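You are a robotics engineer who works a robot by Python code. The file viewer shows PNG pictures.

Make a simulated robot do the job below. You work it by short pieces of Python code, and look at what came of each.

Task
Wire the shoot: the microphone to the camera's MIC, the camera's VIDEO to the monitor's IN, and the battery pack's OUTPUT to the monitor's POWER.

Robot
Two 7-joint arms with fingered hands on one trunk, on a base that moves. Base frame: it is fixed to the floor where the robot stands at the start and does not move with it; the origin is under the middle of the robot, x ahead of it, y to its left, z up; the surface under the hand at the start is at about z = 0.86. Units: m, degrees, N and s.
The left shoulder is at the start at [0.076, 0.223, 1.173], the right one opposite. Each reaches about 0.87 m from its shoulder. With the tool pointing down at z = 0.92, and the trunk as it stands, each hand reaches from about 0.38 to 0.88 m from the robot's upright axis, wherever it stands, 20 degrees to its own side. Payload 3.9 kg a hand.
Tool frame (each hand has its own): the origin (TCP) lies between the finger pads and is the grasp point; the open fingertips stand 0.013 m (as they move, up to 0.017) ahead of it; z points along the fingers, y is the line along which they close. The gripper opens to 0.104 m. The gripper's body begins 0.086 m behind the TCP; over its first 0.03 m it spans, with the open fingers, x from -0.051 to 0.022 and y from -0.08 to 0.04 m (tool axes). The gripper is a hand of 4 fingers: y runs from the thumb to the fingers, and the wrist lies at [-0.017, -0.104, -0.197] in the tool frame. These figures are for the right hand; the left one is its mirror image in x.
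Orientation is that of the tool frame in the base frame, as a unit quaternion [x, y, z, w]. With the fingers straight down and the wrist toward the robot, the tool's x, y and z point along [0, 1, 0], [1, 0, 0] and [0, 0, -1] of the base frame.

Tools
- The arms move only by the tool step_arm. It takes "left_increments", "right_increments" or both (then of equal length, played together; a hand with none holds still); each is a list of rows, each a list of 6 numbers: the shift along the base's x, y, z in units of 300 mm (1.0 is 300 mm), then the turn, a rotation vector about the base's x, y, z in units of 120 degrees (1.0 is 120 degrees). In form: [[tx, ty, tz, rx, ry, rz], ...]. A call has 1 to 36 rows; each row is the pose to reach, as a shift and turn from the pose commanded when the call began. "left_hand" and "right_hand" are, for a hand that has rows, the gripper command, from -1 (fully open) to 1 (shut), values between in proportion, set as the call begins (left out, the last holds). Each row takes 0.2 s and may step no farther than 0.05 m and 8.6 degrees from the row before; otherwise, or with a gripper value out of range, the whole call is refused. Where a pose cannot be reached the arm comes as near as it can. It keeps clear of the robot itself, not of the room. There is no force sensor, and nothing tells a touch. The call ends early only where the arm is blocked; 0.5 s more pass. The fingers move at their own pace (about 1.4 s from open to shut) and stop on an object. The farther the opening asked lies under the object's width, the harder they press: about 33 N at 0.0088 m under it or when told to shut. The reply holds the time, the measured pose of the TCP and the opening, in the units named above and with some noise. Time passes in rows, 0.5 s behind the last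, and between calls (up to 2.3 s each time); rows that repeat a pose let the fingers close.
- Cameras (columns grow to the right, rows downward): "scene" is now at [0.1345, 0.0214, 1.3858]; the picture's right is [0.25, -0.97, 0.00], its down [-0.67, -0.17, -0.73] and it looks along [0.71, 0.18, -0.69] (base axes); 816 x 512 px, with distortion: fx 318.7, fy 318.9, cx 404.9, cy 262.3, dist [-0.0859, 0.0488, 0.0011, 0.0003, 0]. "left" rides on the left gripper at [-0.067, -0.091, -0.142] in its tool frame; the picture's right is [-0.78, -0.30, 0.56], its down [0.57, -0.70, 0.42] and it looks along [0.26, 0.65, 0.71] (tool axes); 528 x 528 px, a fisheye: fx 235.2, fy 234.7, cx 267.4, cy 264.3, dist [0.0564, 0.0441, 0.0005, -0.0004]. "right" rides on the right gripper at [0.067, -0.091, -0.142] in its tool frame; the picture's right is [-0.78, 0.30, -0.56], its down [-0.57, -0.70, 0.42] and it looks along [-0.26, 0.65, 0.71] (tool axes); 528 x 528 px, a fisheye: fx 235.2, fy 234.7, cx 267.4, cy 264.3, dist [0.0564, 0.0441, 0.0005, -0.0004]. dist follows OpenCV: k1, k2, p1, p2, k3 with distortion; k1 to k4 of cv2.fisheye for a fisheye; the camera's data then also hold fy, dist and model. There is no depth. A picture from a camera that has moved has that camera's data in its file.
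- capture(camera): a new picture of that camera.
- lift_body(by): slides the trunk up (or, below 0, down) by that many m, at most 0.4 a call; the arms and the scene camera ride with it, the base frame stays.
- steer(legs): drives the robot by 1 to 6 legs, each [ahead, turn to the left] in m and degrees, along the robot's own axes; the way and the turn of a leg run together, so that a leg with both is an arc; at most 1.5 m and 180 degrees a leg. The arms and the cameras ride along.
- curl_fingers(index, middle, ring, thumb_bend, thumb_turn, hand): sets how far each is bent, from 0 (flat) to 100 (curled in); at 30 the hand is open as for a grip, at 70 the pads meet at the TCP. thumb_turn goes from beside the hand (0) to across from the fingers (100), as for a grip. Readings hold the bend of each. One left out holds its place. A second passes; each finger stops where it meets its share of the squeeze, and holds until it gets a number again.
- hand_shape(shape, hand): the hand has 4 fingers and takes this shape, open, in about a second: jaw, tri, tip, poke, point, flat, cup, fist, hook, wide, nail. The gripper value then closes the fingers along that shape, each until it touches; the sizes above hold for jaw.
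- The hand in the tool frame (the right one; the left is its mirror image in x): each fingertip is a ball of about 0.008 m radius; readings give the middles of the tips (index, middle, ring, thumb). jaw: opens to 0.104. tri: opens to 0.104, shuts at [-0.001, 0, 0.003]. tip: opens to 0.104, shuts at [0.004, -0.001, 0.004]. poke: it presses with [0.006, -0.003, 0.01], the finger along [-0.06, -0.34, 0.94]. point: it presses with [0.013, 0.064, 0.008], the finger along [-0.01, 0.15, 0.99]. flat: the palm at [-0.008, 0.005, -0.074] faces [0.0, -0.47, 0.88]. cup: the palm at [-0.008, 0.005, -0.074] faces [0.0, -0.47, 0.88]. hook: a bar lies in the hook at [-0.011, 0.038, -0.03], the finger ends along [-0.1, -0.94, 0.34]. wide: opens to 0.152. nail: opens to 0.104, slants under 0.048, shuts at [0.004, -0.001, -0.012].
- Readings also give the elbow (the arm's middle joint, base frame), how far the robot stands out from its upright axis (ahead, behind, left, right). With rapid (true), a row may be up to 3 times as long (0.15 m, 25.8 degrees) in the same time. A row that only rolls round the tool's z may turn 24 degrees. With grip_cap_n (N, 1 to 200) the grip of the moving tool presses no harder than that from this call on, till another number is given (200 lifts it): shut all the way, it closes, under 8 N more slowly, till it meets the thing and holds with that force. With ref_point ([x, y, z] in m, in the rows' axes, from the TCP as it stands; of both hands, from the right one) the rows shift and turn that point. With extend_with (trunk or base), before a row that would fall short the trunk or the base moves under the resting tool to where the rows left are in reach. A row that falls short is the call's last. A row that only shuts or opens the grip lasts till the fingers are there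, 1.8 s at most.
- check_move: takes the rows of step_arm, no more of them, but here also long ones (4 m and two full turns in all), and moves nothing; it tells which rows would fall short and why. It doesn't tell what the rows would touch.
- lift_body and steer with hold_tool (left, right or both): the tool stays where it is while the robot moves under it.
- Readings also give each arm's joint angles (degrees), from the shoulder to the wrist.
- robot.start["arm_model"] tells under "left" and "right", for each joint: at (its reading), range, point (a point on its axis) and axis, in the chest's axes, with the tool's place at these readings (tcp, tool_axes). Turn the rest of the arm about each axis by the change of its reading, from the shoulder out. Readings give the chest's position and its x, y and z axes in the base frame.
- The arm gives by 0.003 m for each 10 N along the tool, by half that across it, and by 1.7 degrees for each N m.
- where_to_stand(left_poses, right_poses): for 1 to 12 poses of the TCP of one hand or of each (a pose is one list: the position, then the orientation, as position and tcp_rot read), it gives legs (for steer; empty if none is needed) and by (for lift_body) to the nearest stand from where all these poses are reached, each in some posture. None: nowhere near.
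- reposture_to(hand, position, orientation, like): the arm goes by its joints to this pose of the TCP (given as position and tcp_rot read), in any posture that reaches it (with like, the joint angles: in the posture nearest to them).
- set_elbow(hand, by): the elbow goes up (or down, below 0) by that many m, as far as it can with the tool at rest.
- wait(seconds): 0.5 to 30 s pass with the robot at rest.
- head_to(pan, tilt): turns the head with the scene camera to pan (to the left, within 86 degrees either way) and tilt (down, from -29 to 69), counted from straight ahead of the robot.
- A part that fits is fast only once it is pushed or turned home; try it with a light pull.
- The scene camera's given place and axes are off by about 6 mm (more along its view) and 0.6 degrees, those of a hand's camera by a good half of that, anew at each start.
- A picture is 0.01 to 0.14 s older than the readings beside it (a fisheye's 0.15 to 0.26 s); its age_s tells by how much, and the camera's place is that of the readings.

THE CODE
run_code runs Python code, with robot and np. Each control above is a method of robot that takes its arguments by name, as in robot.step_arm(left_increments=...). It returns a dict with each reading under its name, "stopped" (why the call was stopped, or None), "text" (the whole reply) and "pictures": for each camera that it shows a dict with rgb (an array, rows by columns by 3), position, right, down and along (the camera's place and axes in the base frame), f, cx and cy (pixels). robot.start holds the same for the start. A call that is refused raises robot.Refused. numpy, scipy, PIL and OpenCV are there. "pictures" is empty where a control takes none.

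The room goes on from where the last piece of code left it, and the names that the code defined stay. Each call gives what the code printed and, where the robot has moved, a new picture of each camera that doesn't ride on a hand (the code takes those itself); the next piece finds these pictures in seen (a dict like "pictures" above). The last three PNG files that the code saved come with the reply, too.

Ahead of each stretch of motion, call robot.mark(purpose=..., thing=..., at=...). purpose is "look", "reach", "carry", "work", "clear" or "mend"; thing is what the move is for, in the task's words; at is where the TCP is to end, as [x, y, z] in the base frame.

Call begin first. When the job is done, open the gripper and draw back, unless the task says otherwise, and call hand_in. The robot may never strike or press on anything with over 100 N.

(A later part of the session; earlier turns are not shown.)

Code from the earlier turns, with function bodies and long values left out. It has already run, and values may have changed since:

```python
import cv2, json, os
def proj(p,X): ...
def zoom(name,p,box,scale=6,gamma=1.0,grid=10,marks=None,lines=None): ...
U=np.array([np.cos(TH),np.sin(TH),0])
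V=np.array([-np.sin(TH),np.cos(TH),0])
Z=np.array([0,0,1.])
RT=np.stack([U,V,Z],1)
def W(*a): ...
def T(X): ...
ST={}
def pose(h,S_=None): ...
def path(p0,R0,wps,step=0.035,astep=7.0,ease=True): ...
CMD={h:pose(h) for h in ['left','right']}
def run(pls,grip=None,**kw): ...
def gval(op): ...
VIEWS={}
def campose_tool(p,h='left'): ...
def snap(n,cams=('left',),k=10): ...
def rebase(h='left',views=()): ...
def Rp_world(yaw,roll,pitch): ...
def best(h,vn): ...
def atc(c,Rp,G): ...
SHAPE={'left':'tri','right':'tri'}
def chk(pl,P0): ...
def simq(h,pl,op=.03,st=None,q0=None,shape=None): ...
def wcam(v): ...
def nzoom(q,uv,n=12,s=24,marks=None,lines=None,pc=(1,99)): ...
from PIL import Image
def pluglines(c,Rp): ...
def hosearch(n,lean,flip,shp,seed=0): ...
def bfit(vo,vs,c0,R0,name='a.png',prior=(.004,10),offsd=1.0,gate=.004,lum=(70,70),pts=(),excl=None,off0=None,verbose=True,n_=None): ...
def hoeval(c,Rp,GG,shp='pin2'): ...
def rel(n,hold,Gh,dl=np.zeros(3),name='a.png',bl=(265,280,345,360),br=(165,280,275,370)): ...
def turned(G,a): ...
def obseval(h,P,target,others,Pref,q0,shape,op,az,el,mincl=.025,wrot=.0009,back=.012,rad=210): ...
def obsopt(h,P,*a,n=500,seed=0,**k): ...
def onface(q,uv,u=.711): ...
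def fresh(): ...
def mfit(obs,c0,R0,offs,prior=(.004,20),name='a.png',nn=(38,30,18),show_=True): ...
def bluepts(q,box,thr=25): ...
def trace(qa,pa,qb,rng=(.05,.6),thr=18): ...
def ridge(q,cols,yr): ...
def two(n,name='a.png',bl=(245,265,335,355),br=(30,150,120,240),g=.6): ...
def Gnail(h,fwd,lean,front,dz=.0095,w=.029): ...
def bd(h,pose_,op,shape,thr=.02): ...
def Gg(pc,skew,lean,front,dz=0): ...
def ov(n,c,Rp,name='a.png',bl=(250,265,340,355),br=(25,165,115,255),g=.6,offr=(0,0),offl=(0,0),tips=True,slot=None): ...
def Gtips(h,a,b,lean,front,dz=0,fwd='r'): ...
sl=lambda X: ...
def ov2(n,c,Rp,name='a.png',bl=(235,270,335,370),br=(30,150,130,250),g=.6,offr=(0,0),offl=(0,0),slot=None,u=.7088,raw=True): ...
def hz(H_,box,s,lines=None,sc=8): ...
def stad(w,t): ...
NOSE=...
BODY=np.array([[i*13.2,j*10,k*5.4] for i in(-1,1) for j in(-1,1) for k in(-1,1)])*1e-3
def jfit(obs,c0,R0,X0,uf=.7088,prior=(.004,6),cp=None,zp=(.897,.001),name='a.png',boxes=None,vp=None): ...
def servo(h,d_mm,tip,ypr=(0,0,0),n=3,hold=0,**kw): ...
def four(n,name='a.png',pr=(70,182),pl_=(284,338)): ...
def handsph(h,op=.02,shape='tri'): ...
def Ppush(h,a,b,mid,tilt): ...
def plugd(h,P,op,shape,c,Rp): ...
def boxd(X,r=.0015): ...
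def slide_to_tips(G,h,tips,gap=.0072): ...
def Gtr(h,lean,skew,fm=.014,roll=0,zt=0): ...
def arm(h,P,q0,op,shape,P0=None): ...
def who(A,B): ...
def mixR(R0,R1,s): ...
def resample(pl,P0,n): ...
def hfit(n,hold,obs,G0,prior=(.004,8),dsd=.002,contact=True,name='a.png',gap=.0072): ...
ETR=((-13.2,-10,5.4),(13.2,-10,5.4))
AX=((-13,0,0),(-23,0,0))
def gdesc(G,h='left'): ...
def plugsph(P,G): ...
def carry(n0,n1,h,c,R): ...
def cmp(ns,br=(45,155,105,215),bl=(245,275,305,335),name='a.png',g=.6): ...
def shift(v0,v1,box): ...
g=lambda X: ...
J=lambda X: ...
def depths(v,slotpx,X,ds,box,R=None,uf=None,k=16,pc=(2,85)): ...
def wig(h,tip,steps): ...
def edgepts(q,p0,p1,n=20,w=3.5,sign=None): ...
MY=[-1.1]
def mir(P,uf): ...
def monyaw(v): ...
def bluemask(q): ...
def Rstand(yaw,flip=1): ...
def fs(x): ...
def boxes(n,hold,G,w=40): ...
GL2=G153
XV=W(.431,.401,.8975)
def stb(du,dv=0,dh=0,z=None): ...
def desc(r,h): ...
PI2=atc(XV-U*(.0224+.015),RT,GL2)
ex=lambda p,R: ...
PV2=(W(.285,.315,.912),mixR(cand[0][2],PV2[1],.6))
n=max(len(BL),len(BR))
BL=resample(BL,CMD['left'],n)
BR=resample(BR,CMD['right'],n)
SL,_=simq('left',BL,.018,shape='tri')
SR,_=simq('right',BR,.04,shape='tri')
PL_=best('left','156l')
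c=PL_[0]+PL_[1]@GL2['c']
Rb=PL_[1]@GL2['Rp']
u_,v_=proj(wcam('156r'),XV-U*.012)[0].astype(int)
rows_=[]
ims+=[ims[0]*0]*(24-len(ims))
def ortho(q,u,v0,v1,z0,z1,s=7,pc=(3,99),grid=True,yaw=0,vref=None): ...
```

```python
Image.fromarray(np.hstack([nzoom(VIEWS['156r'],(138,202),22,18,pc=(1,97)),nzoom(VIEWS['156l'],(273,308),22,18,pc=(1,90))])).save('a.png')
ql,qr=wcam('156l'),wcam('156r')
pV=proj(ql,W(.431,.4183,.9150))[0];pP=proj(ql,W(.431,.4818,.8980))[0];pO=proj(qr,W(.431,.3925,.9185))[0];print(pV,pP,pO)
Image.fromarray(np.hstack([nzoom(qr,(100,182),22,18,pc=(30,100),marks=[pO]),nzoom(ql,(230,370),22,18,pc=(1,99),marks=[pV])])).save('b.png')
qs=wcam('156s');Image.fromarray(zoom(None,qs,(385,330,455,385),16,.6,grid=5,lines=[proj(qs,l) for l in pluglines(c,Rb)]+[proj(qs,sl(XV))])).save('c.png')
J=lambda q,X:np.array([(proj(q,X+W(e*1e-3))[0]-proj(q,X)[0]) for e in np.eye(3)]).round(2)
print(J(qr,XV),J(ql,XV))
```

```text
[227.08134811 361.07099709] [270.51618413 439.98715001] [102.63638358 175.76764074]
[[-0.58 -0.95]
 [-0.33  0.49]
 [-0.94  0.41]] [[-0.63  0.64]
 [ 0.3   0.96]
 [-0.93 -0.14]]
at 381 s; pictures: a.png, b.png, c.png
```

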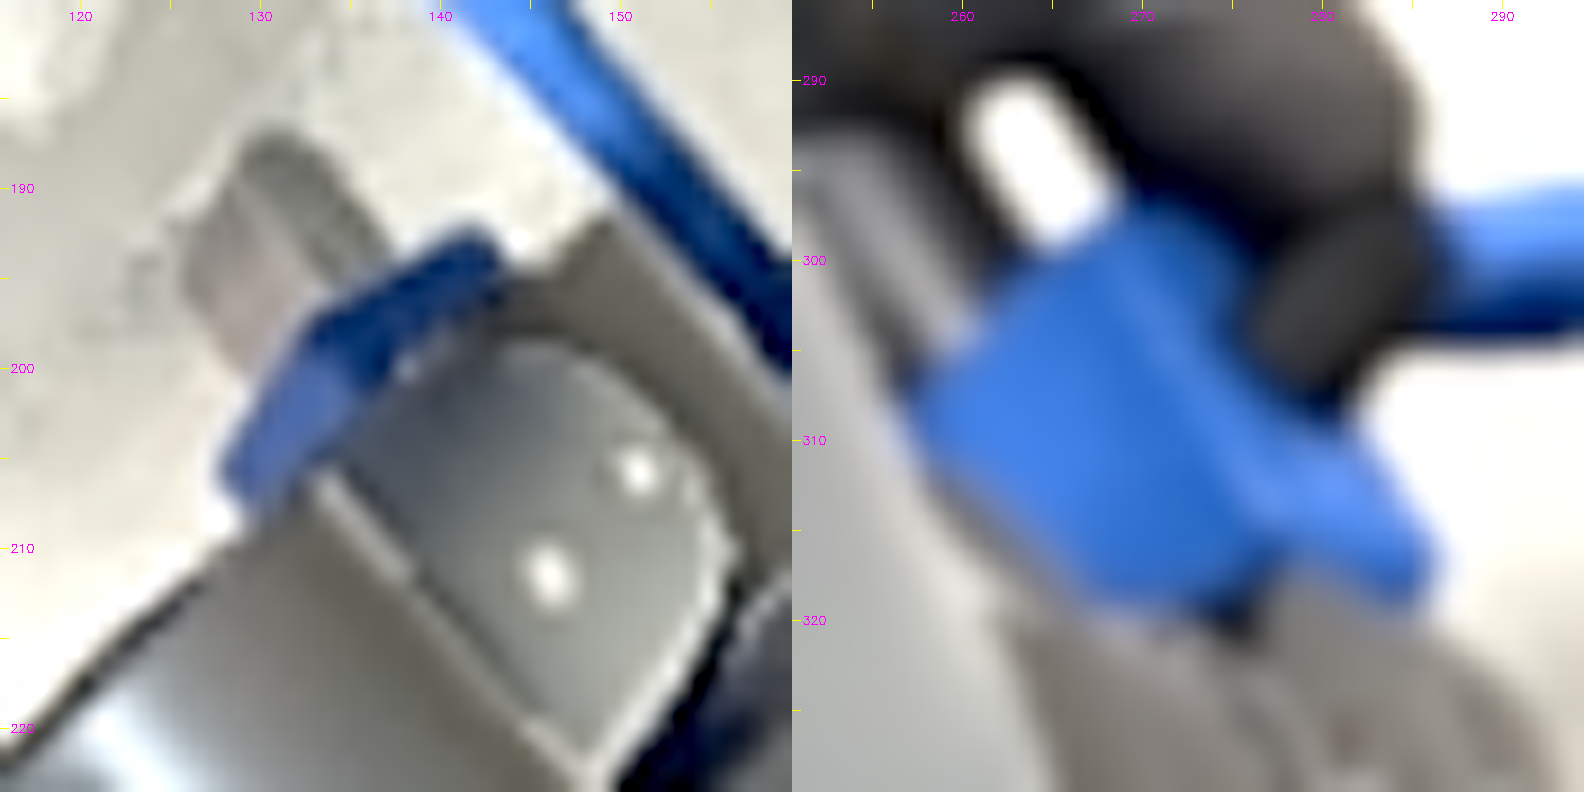

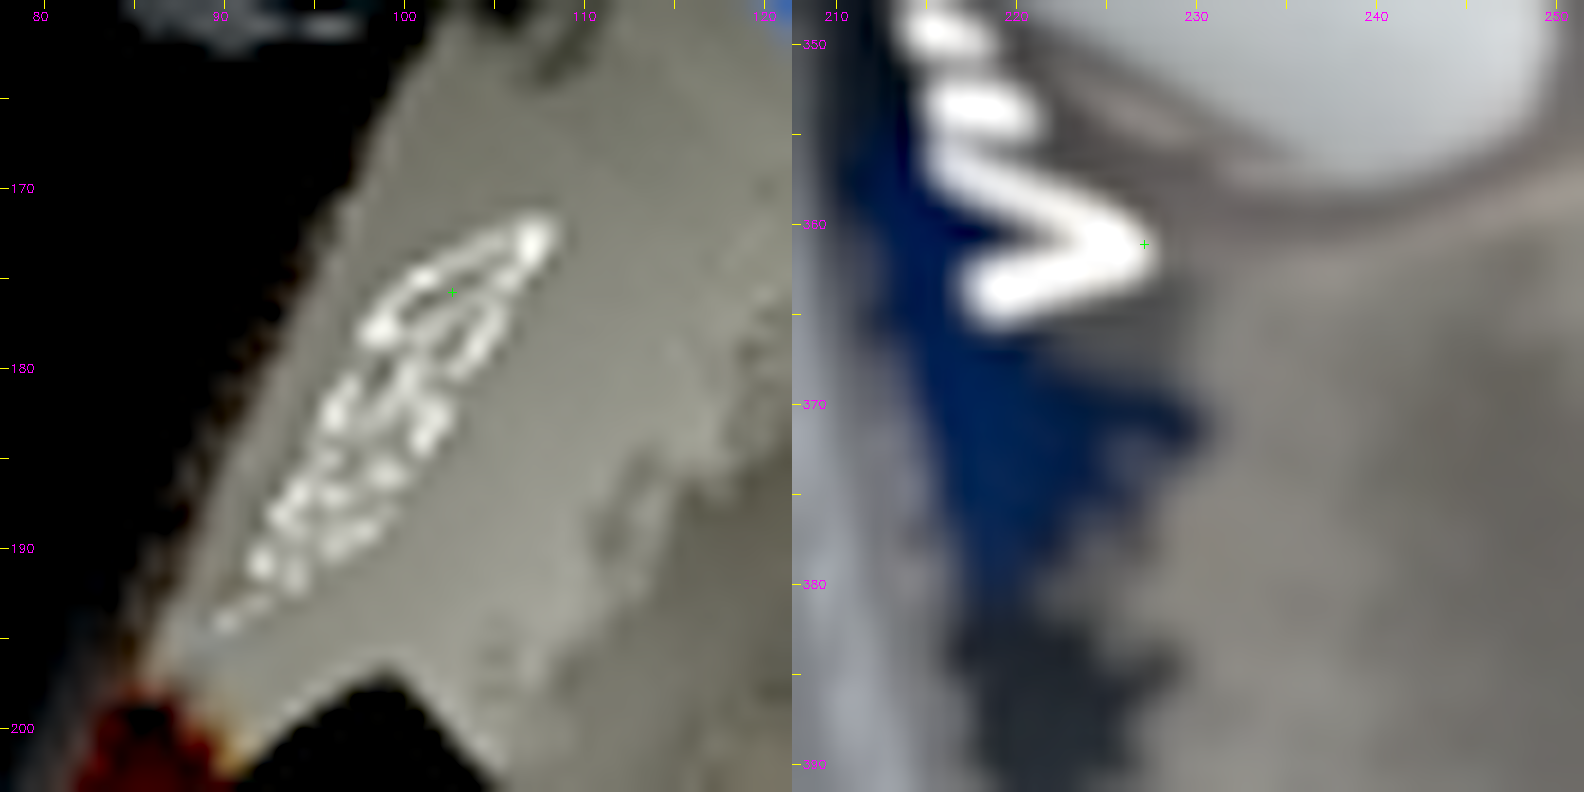

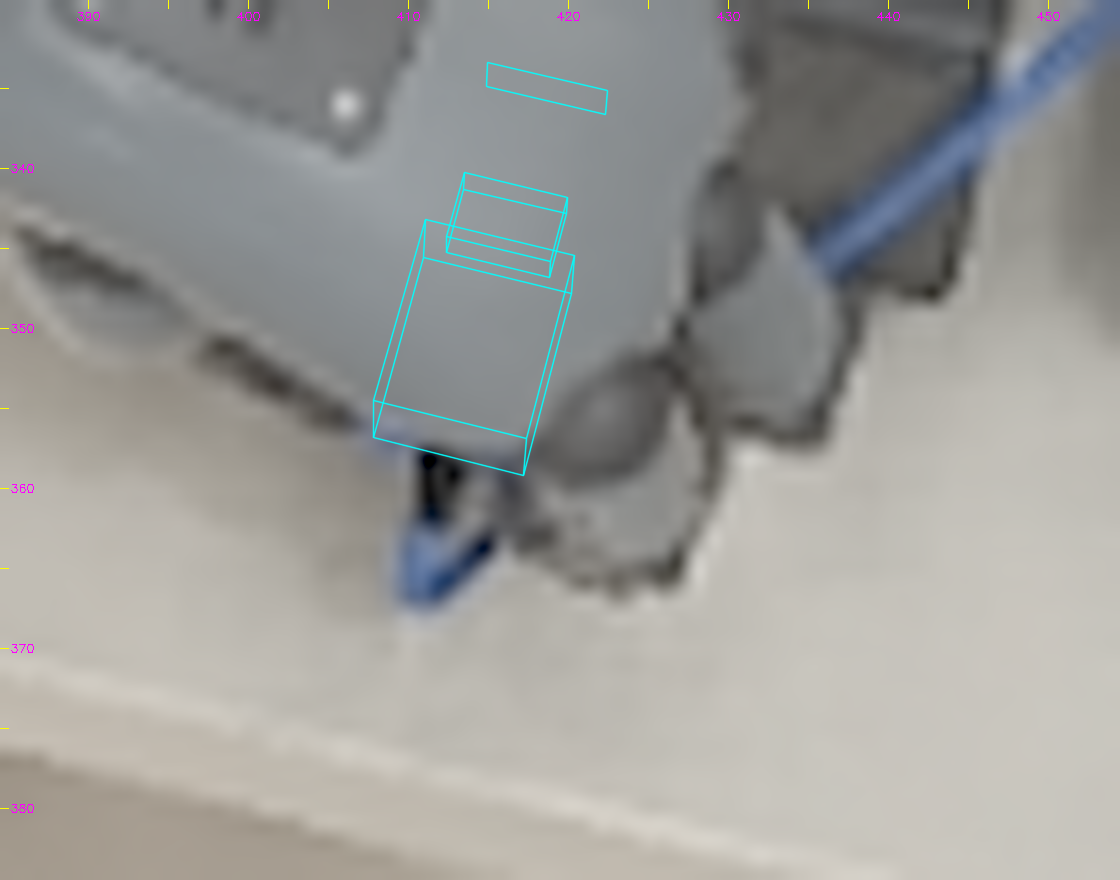

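```python
obs={'156l':[('p',(-23.2,0,0),(284.3,297.8),1.0),('l',AX,[(279,305.5)],.6),('h',BODY,[(259,305.8),(265.5,299.6),(283.3,310.5),(286.3,316)],0.5),('l',((-13.2,-10,5.4),(-13.2,10,5.4)),[(269.5,302),(276,312.5)],.8),('s',(0,17.1,16.8),(227.3,361.2),0.4),('s',(0,81.5,0),tuple(pP),0.4)],
'156r':[('h',NOSE,[(125.5,195.5),(127,191.3),(129.3,187.5),(132,187.2),(136.5,192.8),(128.5,200.3)],0.35),
('h',BODY,[(128.3,207.5),(128.2,204),(130,200.7),(137,194.3),(140.5,192.3),(143.3,193.8)],0.4),('l',ETR,[(133.3,198),(136,202.3)],.6),('s',(0,-15.2,21.4),(102.9,175.3),0.35)]}
c2_,Rb2,XV2,dd,dc2=jfit(obs,c,Rb,XV,uf=.431,prior=(.003,5),zp=(.897,.0012),boxes={'156l':(215,280,310,375),'156r':(95,160,165,230)})
```

```text
c [0.3921 0.4021 0.8971] yaw,roll,pitch [4.7 0.7 1.8] +- [1.3 1.3 1.3] slot [0.431  0.4011 0.8974] 
tip-slot mm [-16.6   2.9   0.4] +- [0.3 0.9 0.5] cams [-1.2  0.8  0.5  1.3 -1.2 -1.7] 
res [ 0.8  0.2  0.6  1.1 -0.9  0.9  0.2  0.5  0.2  0.2 -0.7  0.1  0.5  0.6
 -0.4  1.   0.9  1.1  1.7 -0.9 -0.6 -0.  -0.1 -0.1 -1.1  0.1 -0.5 -0.2
 -0.3]
at 381 s; pictures: a.png
```

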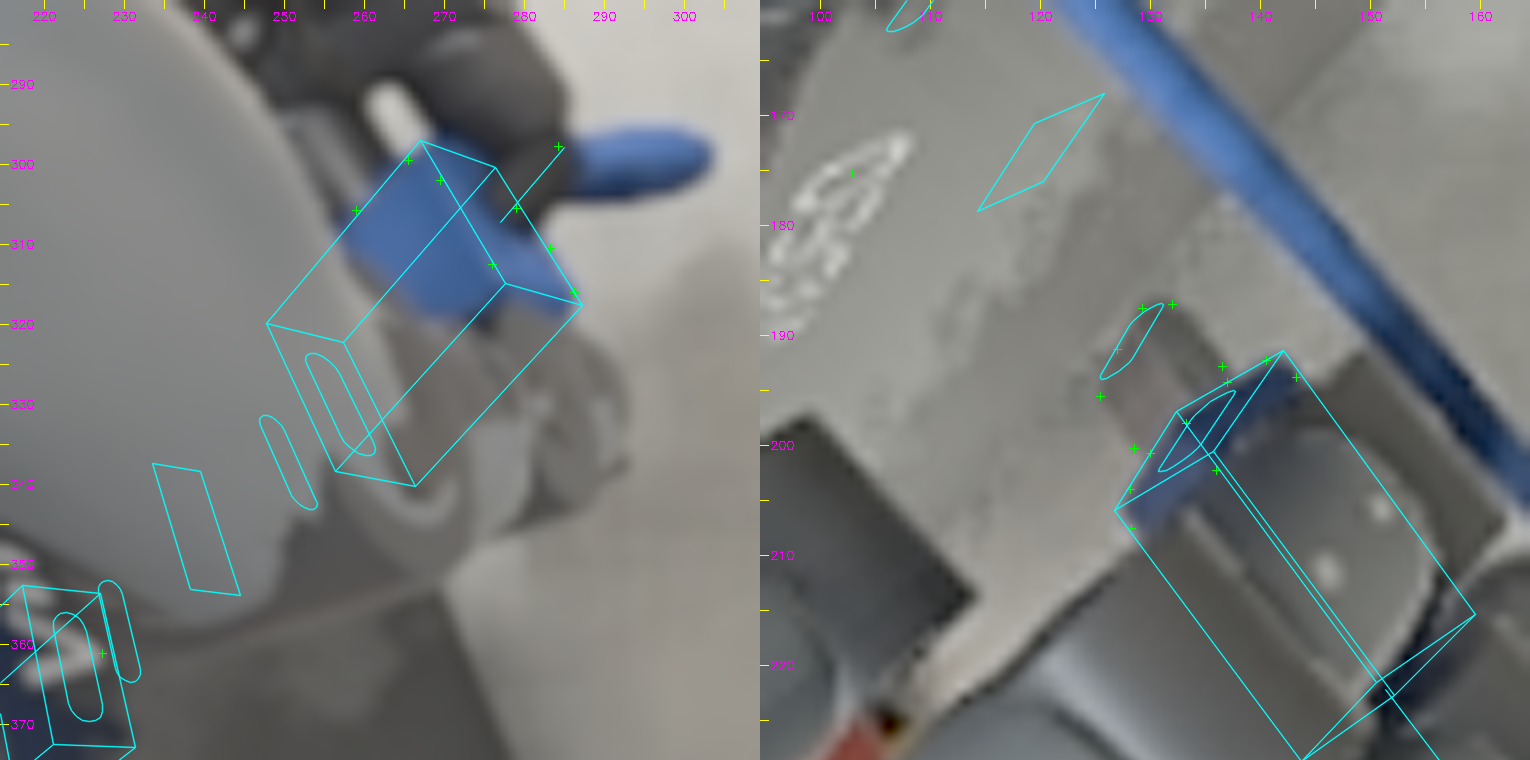

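```python
c,Rb,XV=c2_,Rb2,XV2
robot.mark(purpose='work',thing="blue video lead's plug into the camera's VIDEO",at=[float(x) for x in CMD['left'][0]+W(.026,-.001,0)])
servo('left',(13.3,-2.7,-.3),c+Rb[:,0]*.0224,ypr=(-5.2,-.5,-1.5),n=5)
snap('157',('left','right'),k=16)
c157,R157=carry('156','157','left',c,Rb);print(T(c157+R157[:,0]*.0224-XV)*1e3)
print('O shift',shift('156r','157r',(92,168,112,190)),'ring',shift('156l','157l',(255,425,290,455)))
Image.fromarray(np.hstack([nzoom(VIEWS['157r'],(122,185),26,15,pc=(1,97)),zoom(None,VIEWS['157l'],(215,280,315,380),8,.55,grid=5)[:780]])).save('a.png')
Image.fromarray(np.vstack([ortho(wcam(v),.431,.52,.335,.875,.937,s=8) for v in['157r','157l']])).save('b.png')
```

```text
left t 382.1 uvz [0.396  0.3997 0.8989] err mm [-2.1  0.2 -0.5] rot err [ 0.03 -0.08 -0.05] open 0.0106 q [50.7, 68.1, -82.0, 122.8, 84.8, -29.9, -49.0] elbow [0.22 0.77 1.25] chest z 1.3068
["left joints allow a turn about the tool's z of: [230.0, -160.0]"]
[-3.3891716   0.03702255 -0.08142894]
O shift [ 3.46 -5.53  0.81] ring [ 2.03 -0.83  0.29]
at 382 s; pictures: scene, a.png, b.png
```

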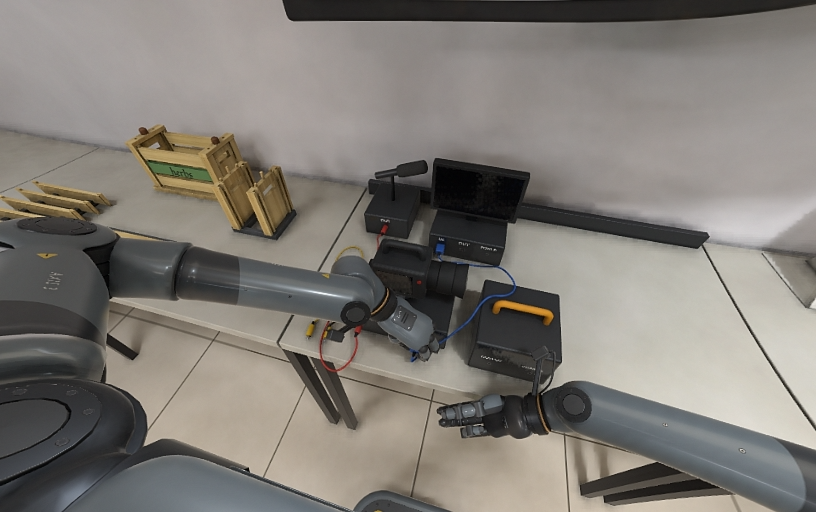

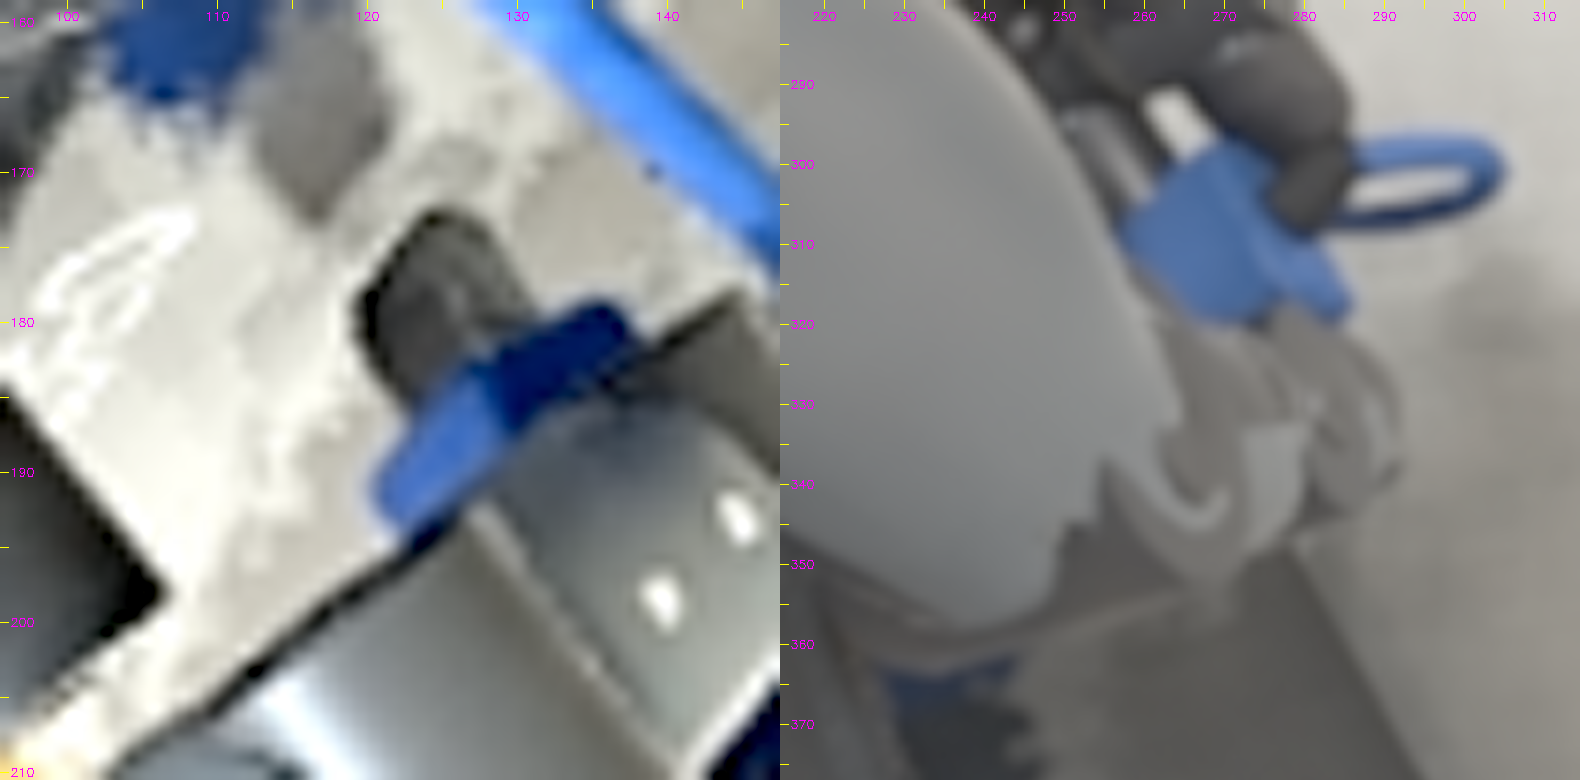

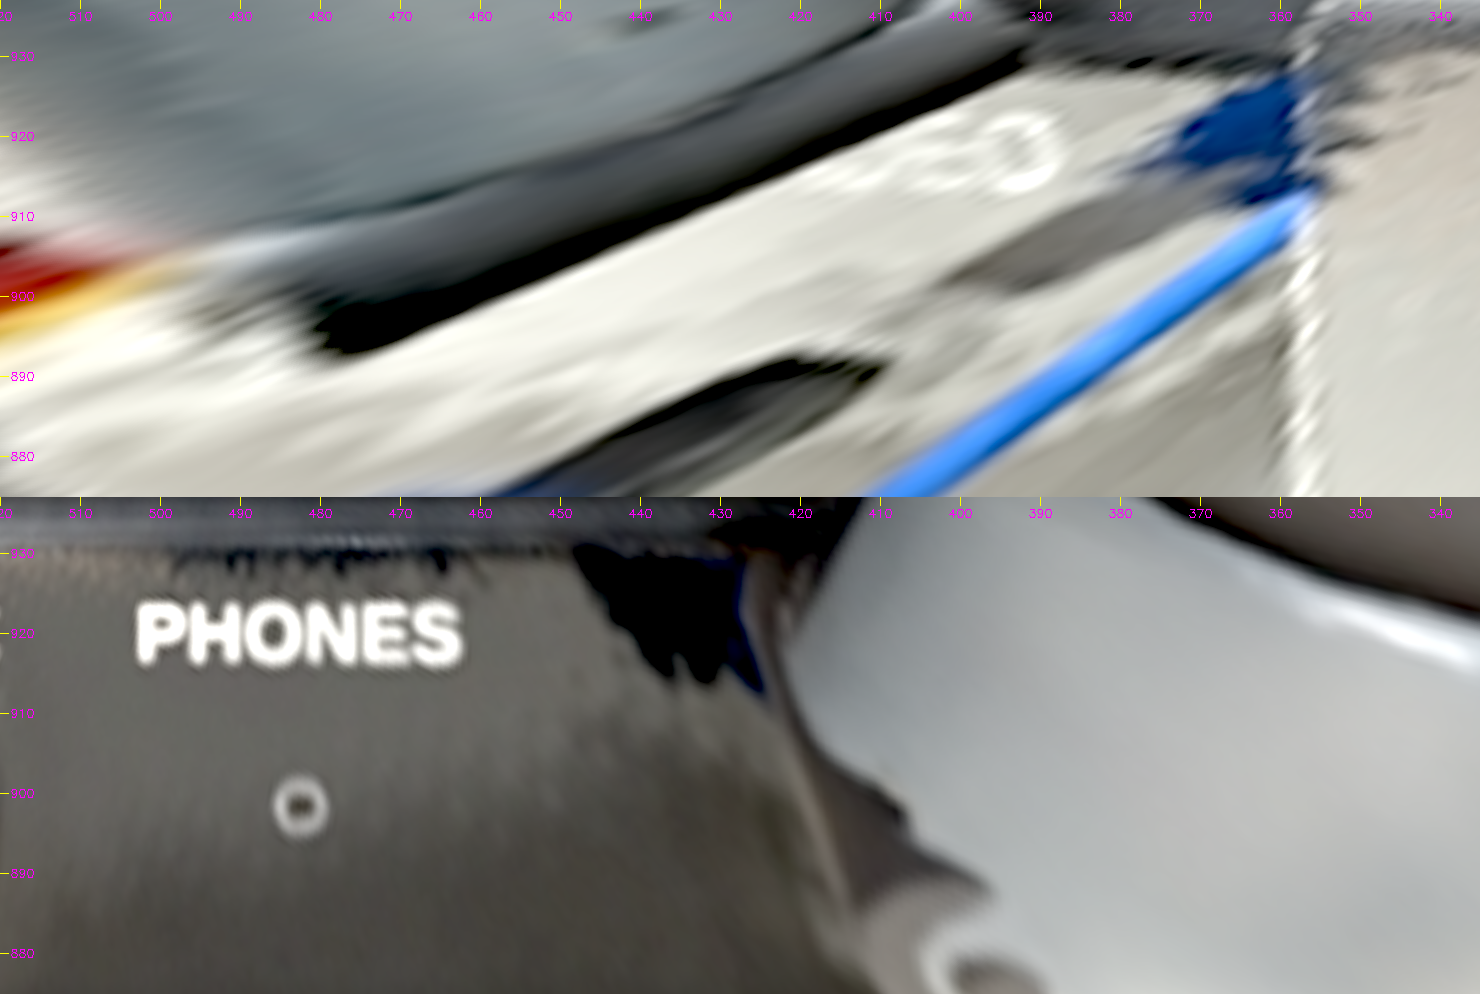

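```python
ql=wcam('157l');pP=proj(ql,W(.431,.4824,.8985))[0];pO2=proj(ql,W(.431,.4858,.9198))[0]
obs={'157l':[('p',(-23.2,0,0),(284.3,298.3),1.0),('l',AX,[(279,306)],.6),('h',BODY,[(259,306),(265.5,299.8),(283.1,311),(286.1,316.7)],0.5),('l',((-13.2,-10,5.4),(-13.2,10,5.4)),[(269.5,302.3),(276,313)],.8),('s',(0,81.5,0),tuple(pP),0.4),('mh',BODY,[(244.5,362),(242,365.5)],.9)],
'157r':[('h',NOSE,[(119.2,180.5),(120.5,176.7),(123.5,172.8),(127,172.7),(130.7,178.3),(122,185.7)],0.35),('mh',NOSE,[(112.3,167),(115,172),(117,173.6),(119.8,170),(121.6,166),(120.5,162)],.5),
('h',BODY,[(121.3,194.3),(120.5,190.8),(123,186),(131.5,180),(135.3,178.5),(137.8,180.3)],0.4),('l',ETR,[(127.5,183.3),(129.5,187)],.6),('s',(0,-15.2,21.4),(103.1,175.7),0.35)]}
c2_,Rb2,XV2,dd,dc2=jfit(obs,c157,R157,XV,uf=.431,prior=(.002,3),zp=(.897,.0012),boxes={'157l':(215,280,310,375),'157r':(92,148,152,208)})
```

```text
c [0.4057 0.401  0.8968] yaw,roll,pitch [-1.6 -1.   1.1] +- [1.1 1.2 1.1] slot [0.431  0.4018 0.8975] 
tip-slot mm [-2.9 -1.4 -0.3] +- [0.2 0.7 0.4] cams [-0.9  1.2  0.3  1.1 -1.  -1.4] 
res [ 0.8  0.1  1.   0.5 -1.   0.8  0.3  0.7  0.   0.4  0.1 -0.8 -0.4  0.6
 -0.1  1.1  0.8  1.2  1.6 -1.8 -1.3  0.6 -0.6 -1.3  0.3  0.6 -1.9  1.2
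  0.2 -0.5 -1.2  0.4 -0.1 -0.6 -0.9]
at 382 s; pictures: a.png
```

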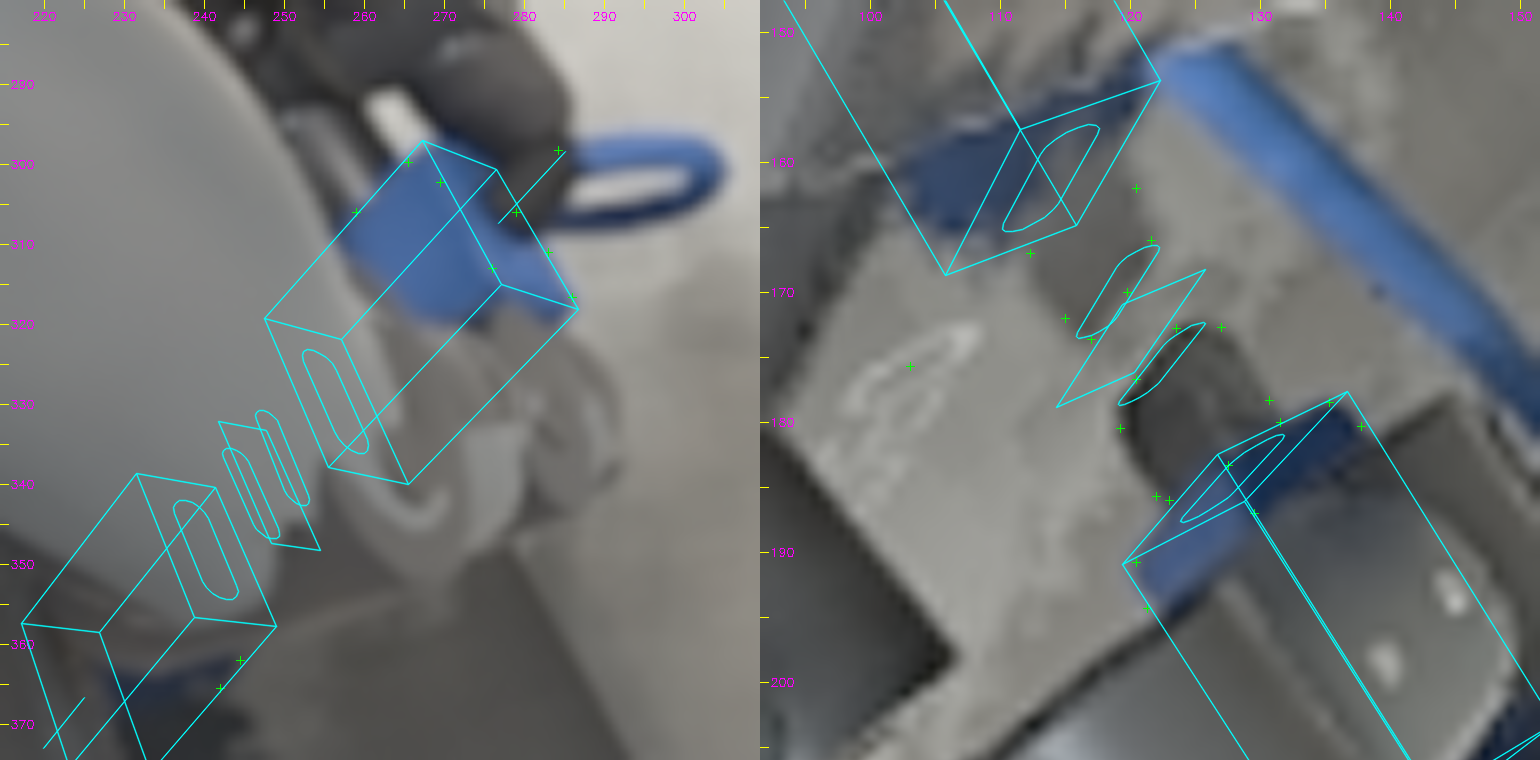

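```python
c,Rb,XV=c2_,Rb2,XV2
p,R=CMD['left']
pl=[(p+W(np.array(d)*1e-3),R) for d in [(1,.8,.1),(2.5,1.1,.2),(4.5,1.1,.2),(6.5,1.1,.2),(8.5,1.1,.2)]]
run({'left':pl})
snap('158',('left','right'),k=12)
c158,R158=carry('157','158','left',c,Rb);print(T(c158+R158[:,0]*.0224-XV)*1e3,ST['left_fingertips'])
cmp(['157','158'],br=(85,145,155,215),bl=(235,280,305,350))
```

```text
left t 383.4 uvz [0.4006 0.4011 0.8998] err mm [-6.   0.5  0.2] rot err [ 0.03  0.04 -0.05] open 0.0105 q [51.0, 67.5, -81.5, 121.4, 87.2, -30.6, -50.9] elbow [0.22 0.77 1.25] chest z 1.3064
["left joints allow a turn about the tool's z of: [230.0, -160.0]"]
[ 2.93520575 -0.89382949  0.03692674] [[-0.0073, 0.0149, 0.0056], [0.0114, 0.0132, 0.0045], [0.0296, -0.0046, -0.0644], [0.0002, -0.017, 0.0029]]
at 383 s; pictures: scene, a.png
```

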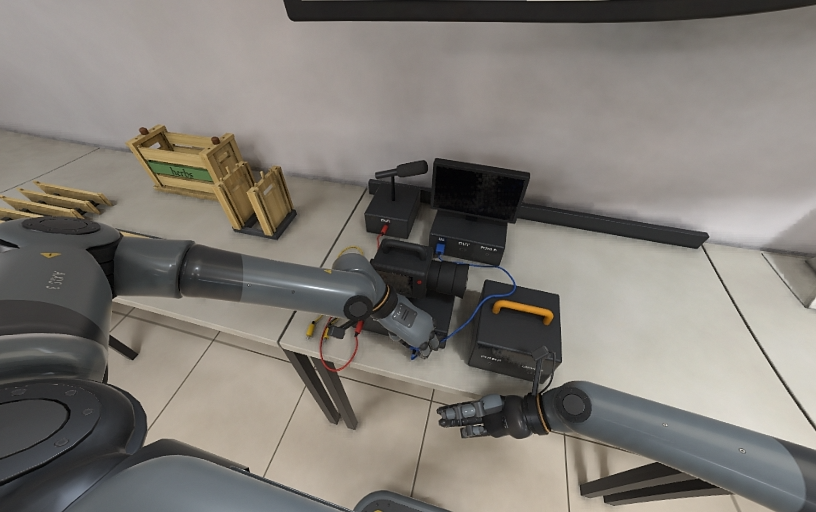

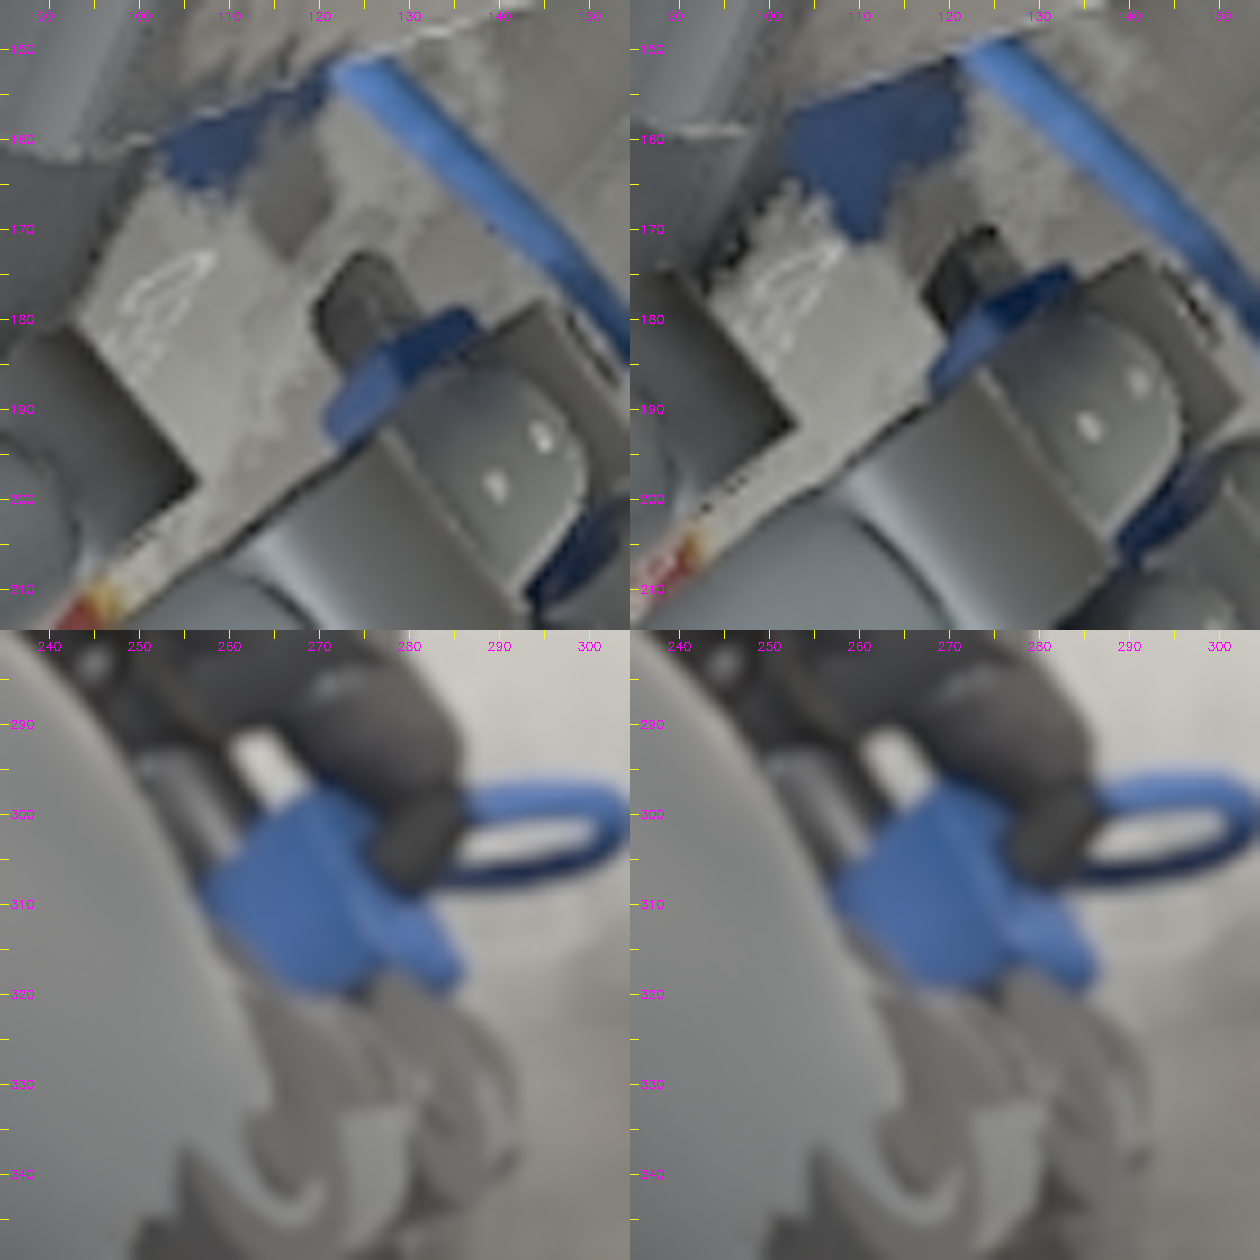

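```python
tip=XV+W(.003,0,0)
steps=[((2,0,0),(0,0,0)),((3.5,1.2,0),(-.7,0,0)),((5,0,1.3),(0,0,0)),((6,-1.2,0),(.7,0,0)),((7,0,-1.3),(0,0,0)),((8,1.2,0),(-.7,0,0)),((8.5,0.3,0),(0,0,0))]
run({'left':wig('left',tip,steps)})
snap('159',('left','right'),k=12)
c159,R159=carry('157','159','left',c,Rb);print(T(c159+R159[:,0]*.0224-XV)*1e3,ST['left_fingertips'])
cmp(['158','159'],br=(75,140,155,220),bl=(230,275,310,355))
```

```text
left t 385.3 uvz [0.4033 0.4002 0.9012] err mm [-11.8  -0.7   1.6] rot err [-0.27 -0.33 -0.43] open 0.0097 q [51.1, 67.1, -81.0, 120.6, 88.5, -30.9, -52.4] elbow [0.23 0.77 1.25] chest z 1.3056
["left joints allow a turn about the tool's z of: [230.0, -160.0]"]
[ 7.93306212 -1.14529812  1.03304592] [[-0.0073, 0.0149, 0.0056], [0.0114, 0.0132, 0.0045], [0.0296, -0.0046, -0.0644], [-0.0012, -0.017, 0.0025]]
at 385 s; pictures: scene, a.png
```

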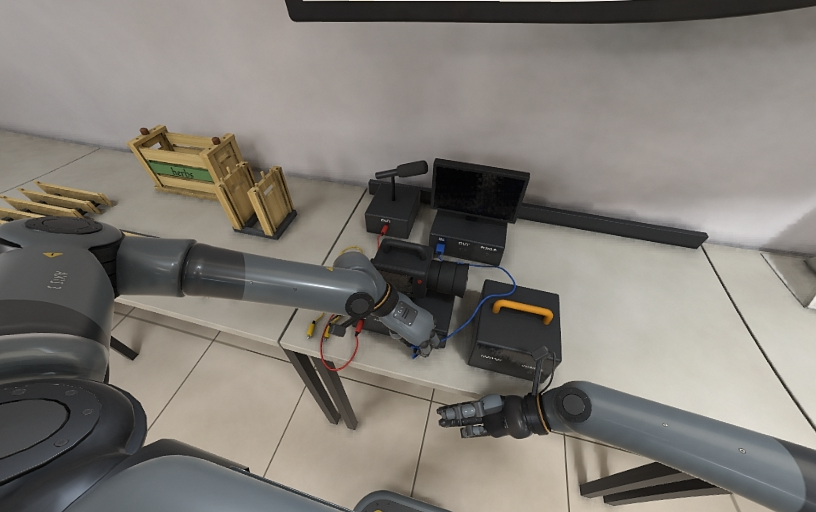

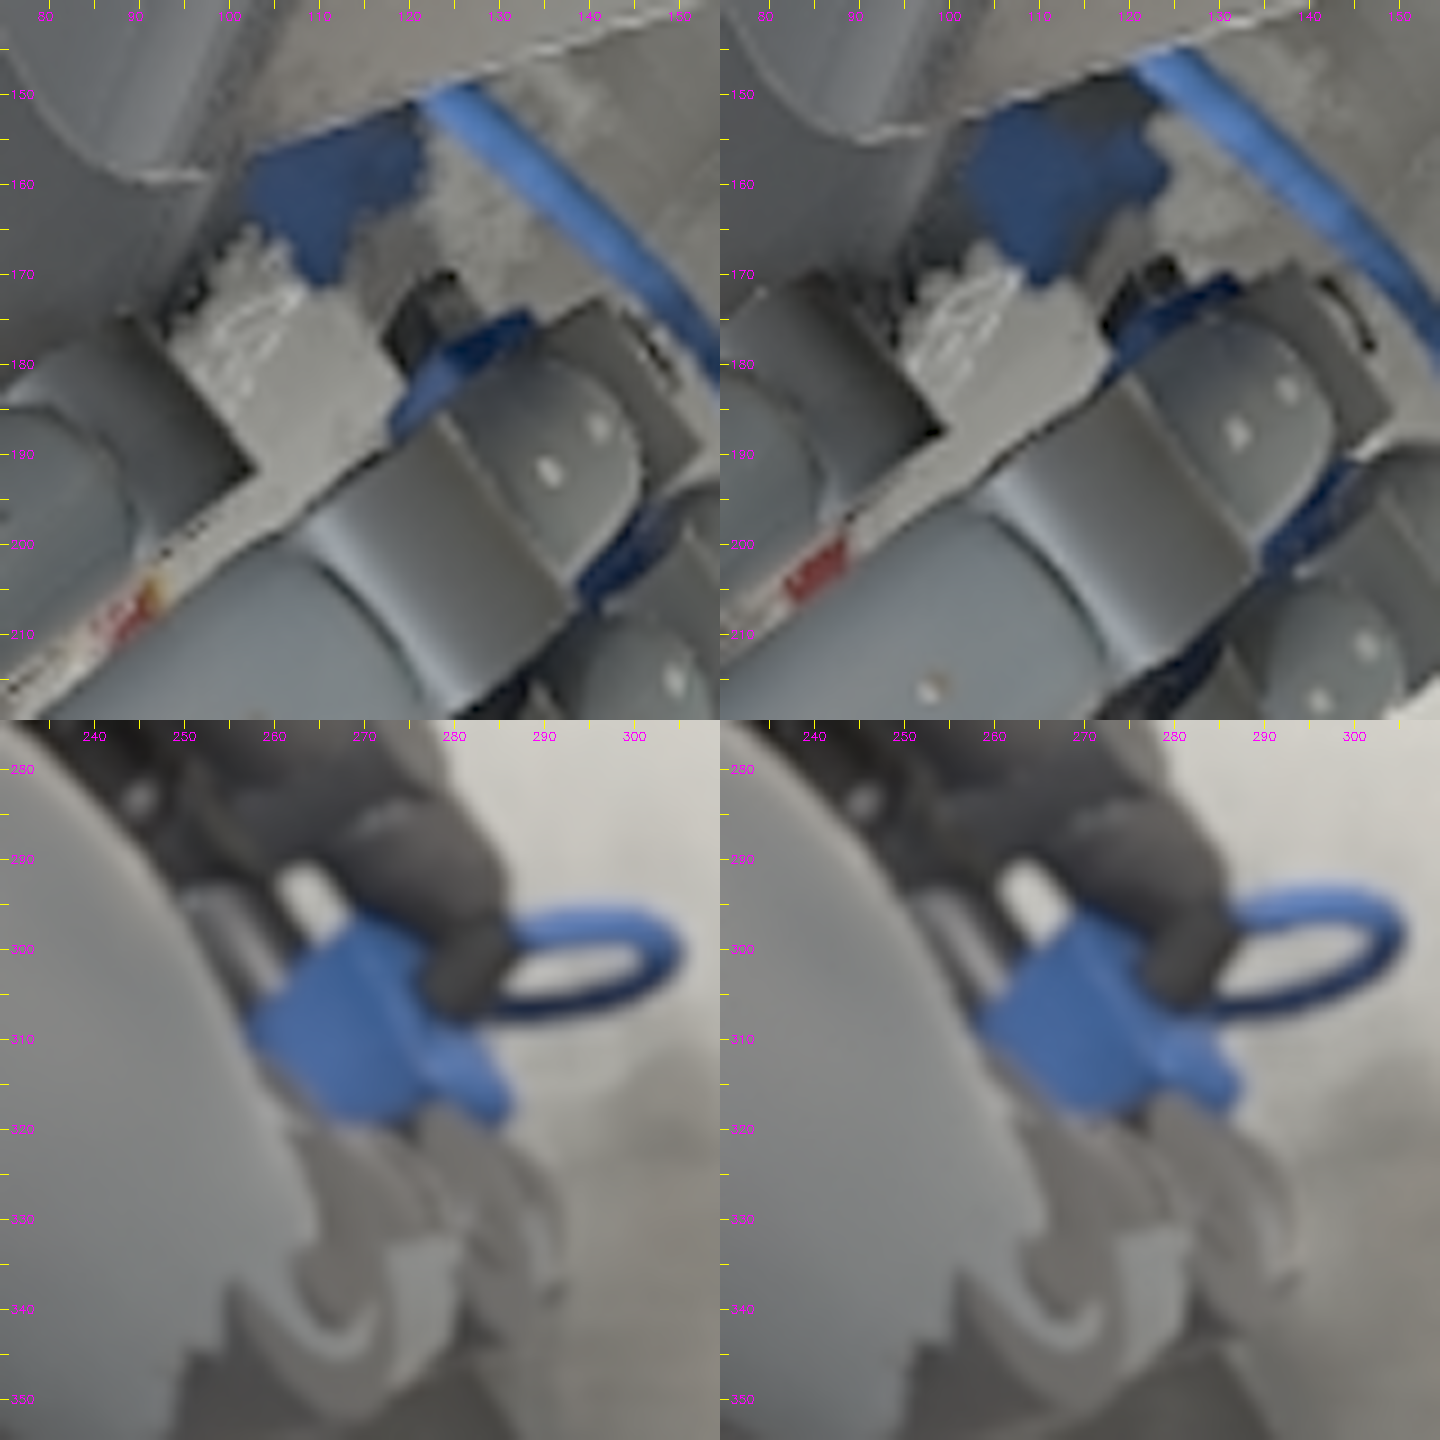

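```python
snap('159',('left','right'),k=24)
Image.fromarray(np.hstack([nzoom(VIEWS['159r'],(122,176),24,16,pc=(1,92)),nzoom(VIEWS['159r'],(85,175),24,16,pc=(1,80))])).save('a.png')
Image.fromarray(np.vstack([ortho(wcam(v),.431,.52,.335,.875,.937,s=8) for v in['159r','159l']])).save('b.png')
Image.fromarray(np.hstack([zoom(None,VIEWS['159r'],(40,130,190,280),5,.55,grid=10),zoom(None,VIEWS['159l'],(180,270,330,420),5,.55,grid=10)])).save('c.png')
for v in ['157l','158l','159l']: print(T(campose_tool(VIEWS[v],'left')[0])*1e3, T(pose('left',VIEWS[v]['ST'])[0])*1e3, T(VIEWS[v]['CMD']['left'][0])*1e3)
print(bd('left',pose('left'),.016,'tri'))
```

```text
[396.18892799 400.69250592 897.93430986] [396.04387622 399.70707788 898.9       ] [398.1124949  399.51219339 899.3638187 ]
[400.62551776 399.88203905 898.1738121 ] [400.64575193 401.08647629 899.8       ] [406.6124949  400.61219339 899.5638187 ]
[404.39782406 400.12560772 899.34784664] [403.3418882  400.22575032 901.2       ] [415.1124949  400.91219339 899.5638187 ]
{'cam': (7.1, 15)}
at 385 s; pictures: a.png, b.png, c.png
```

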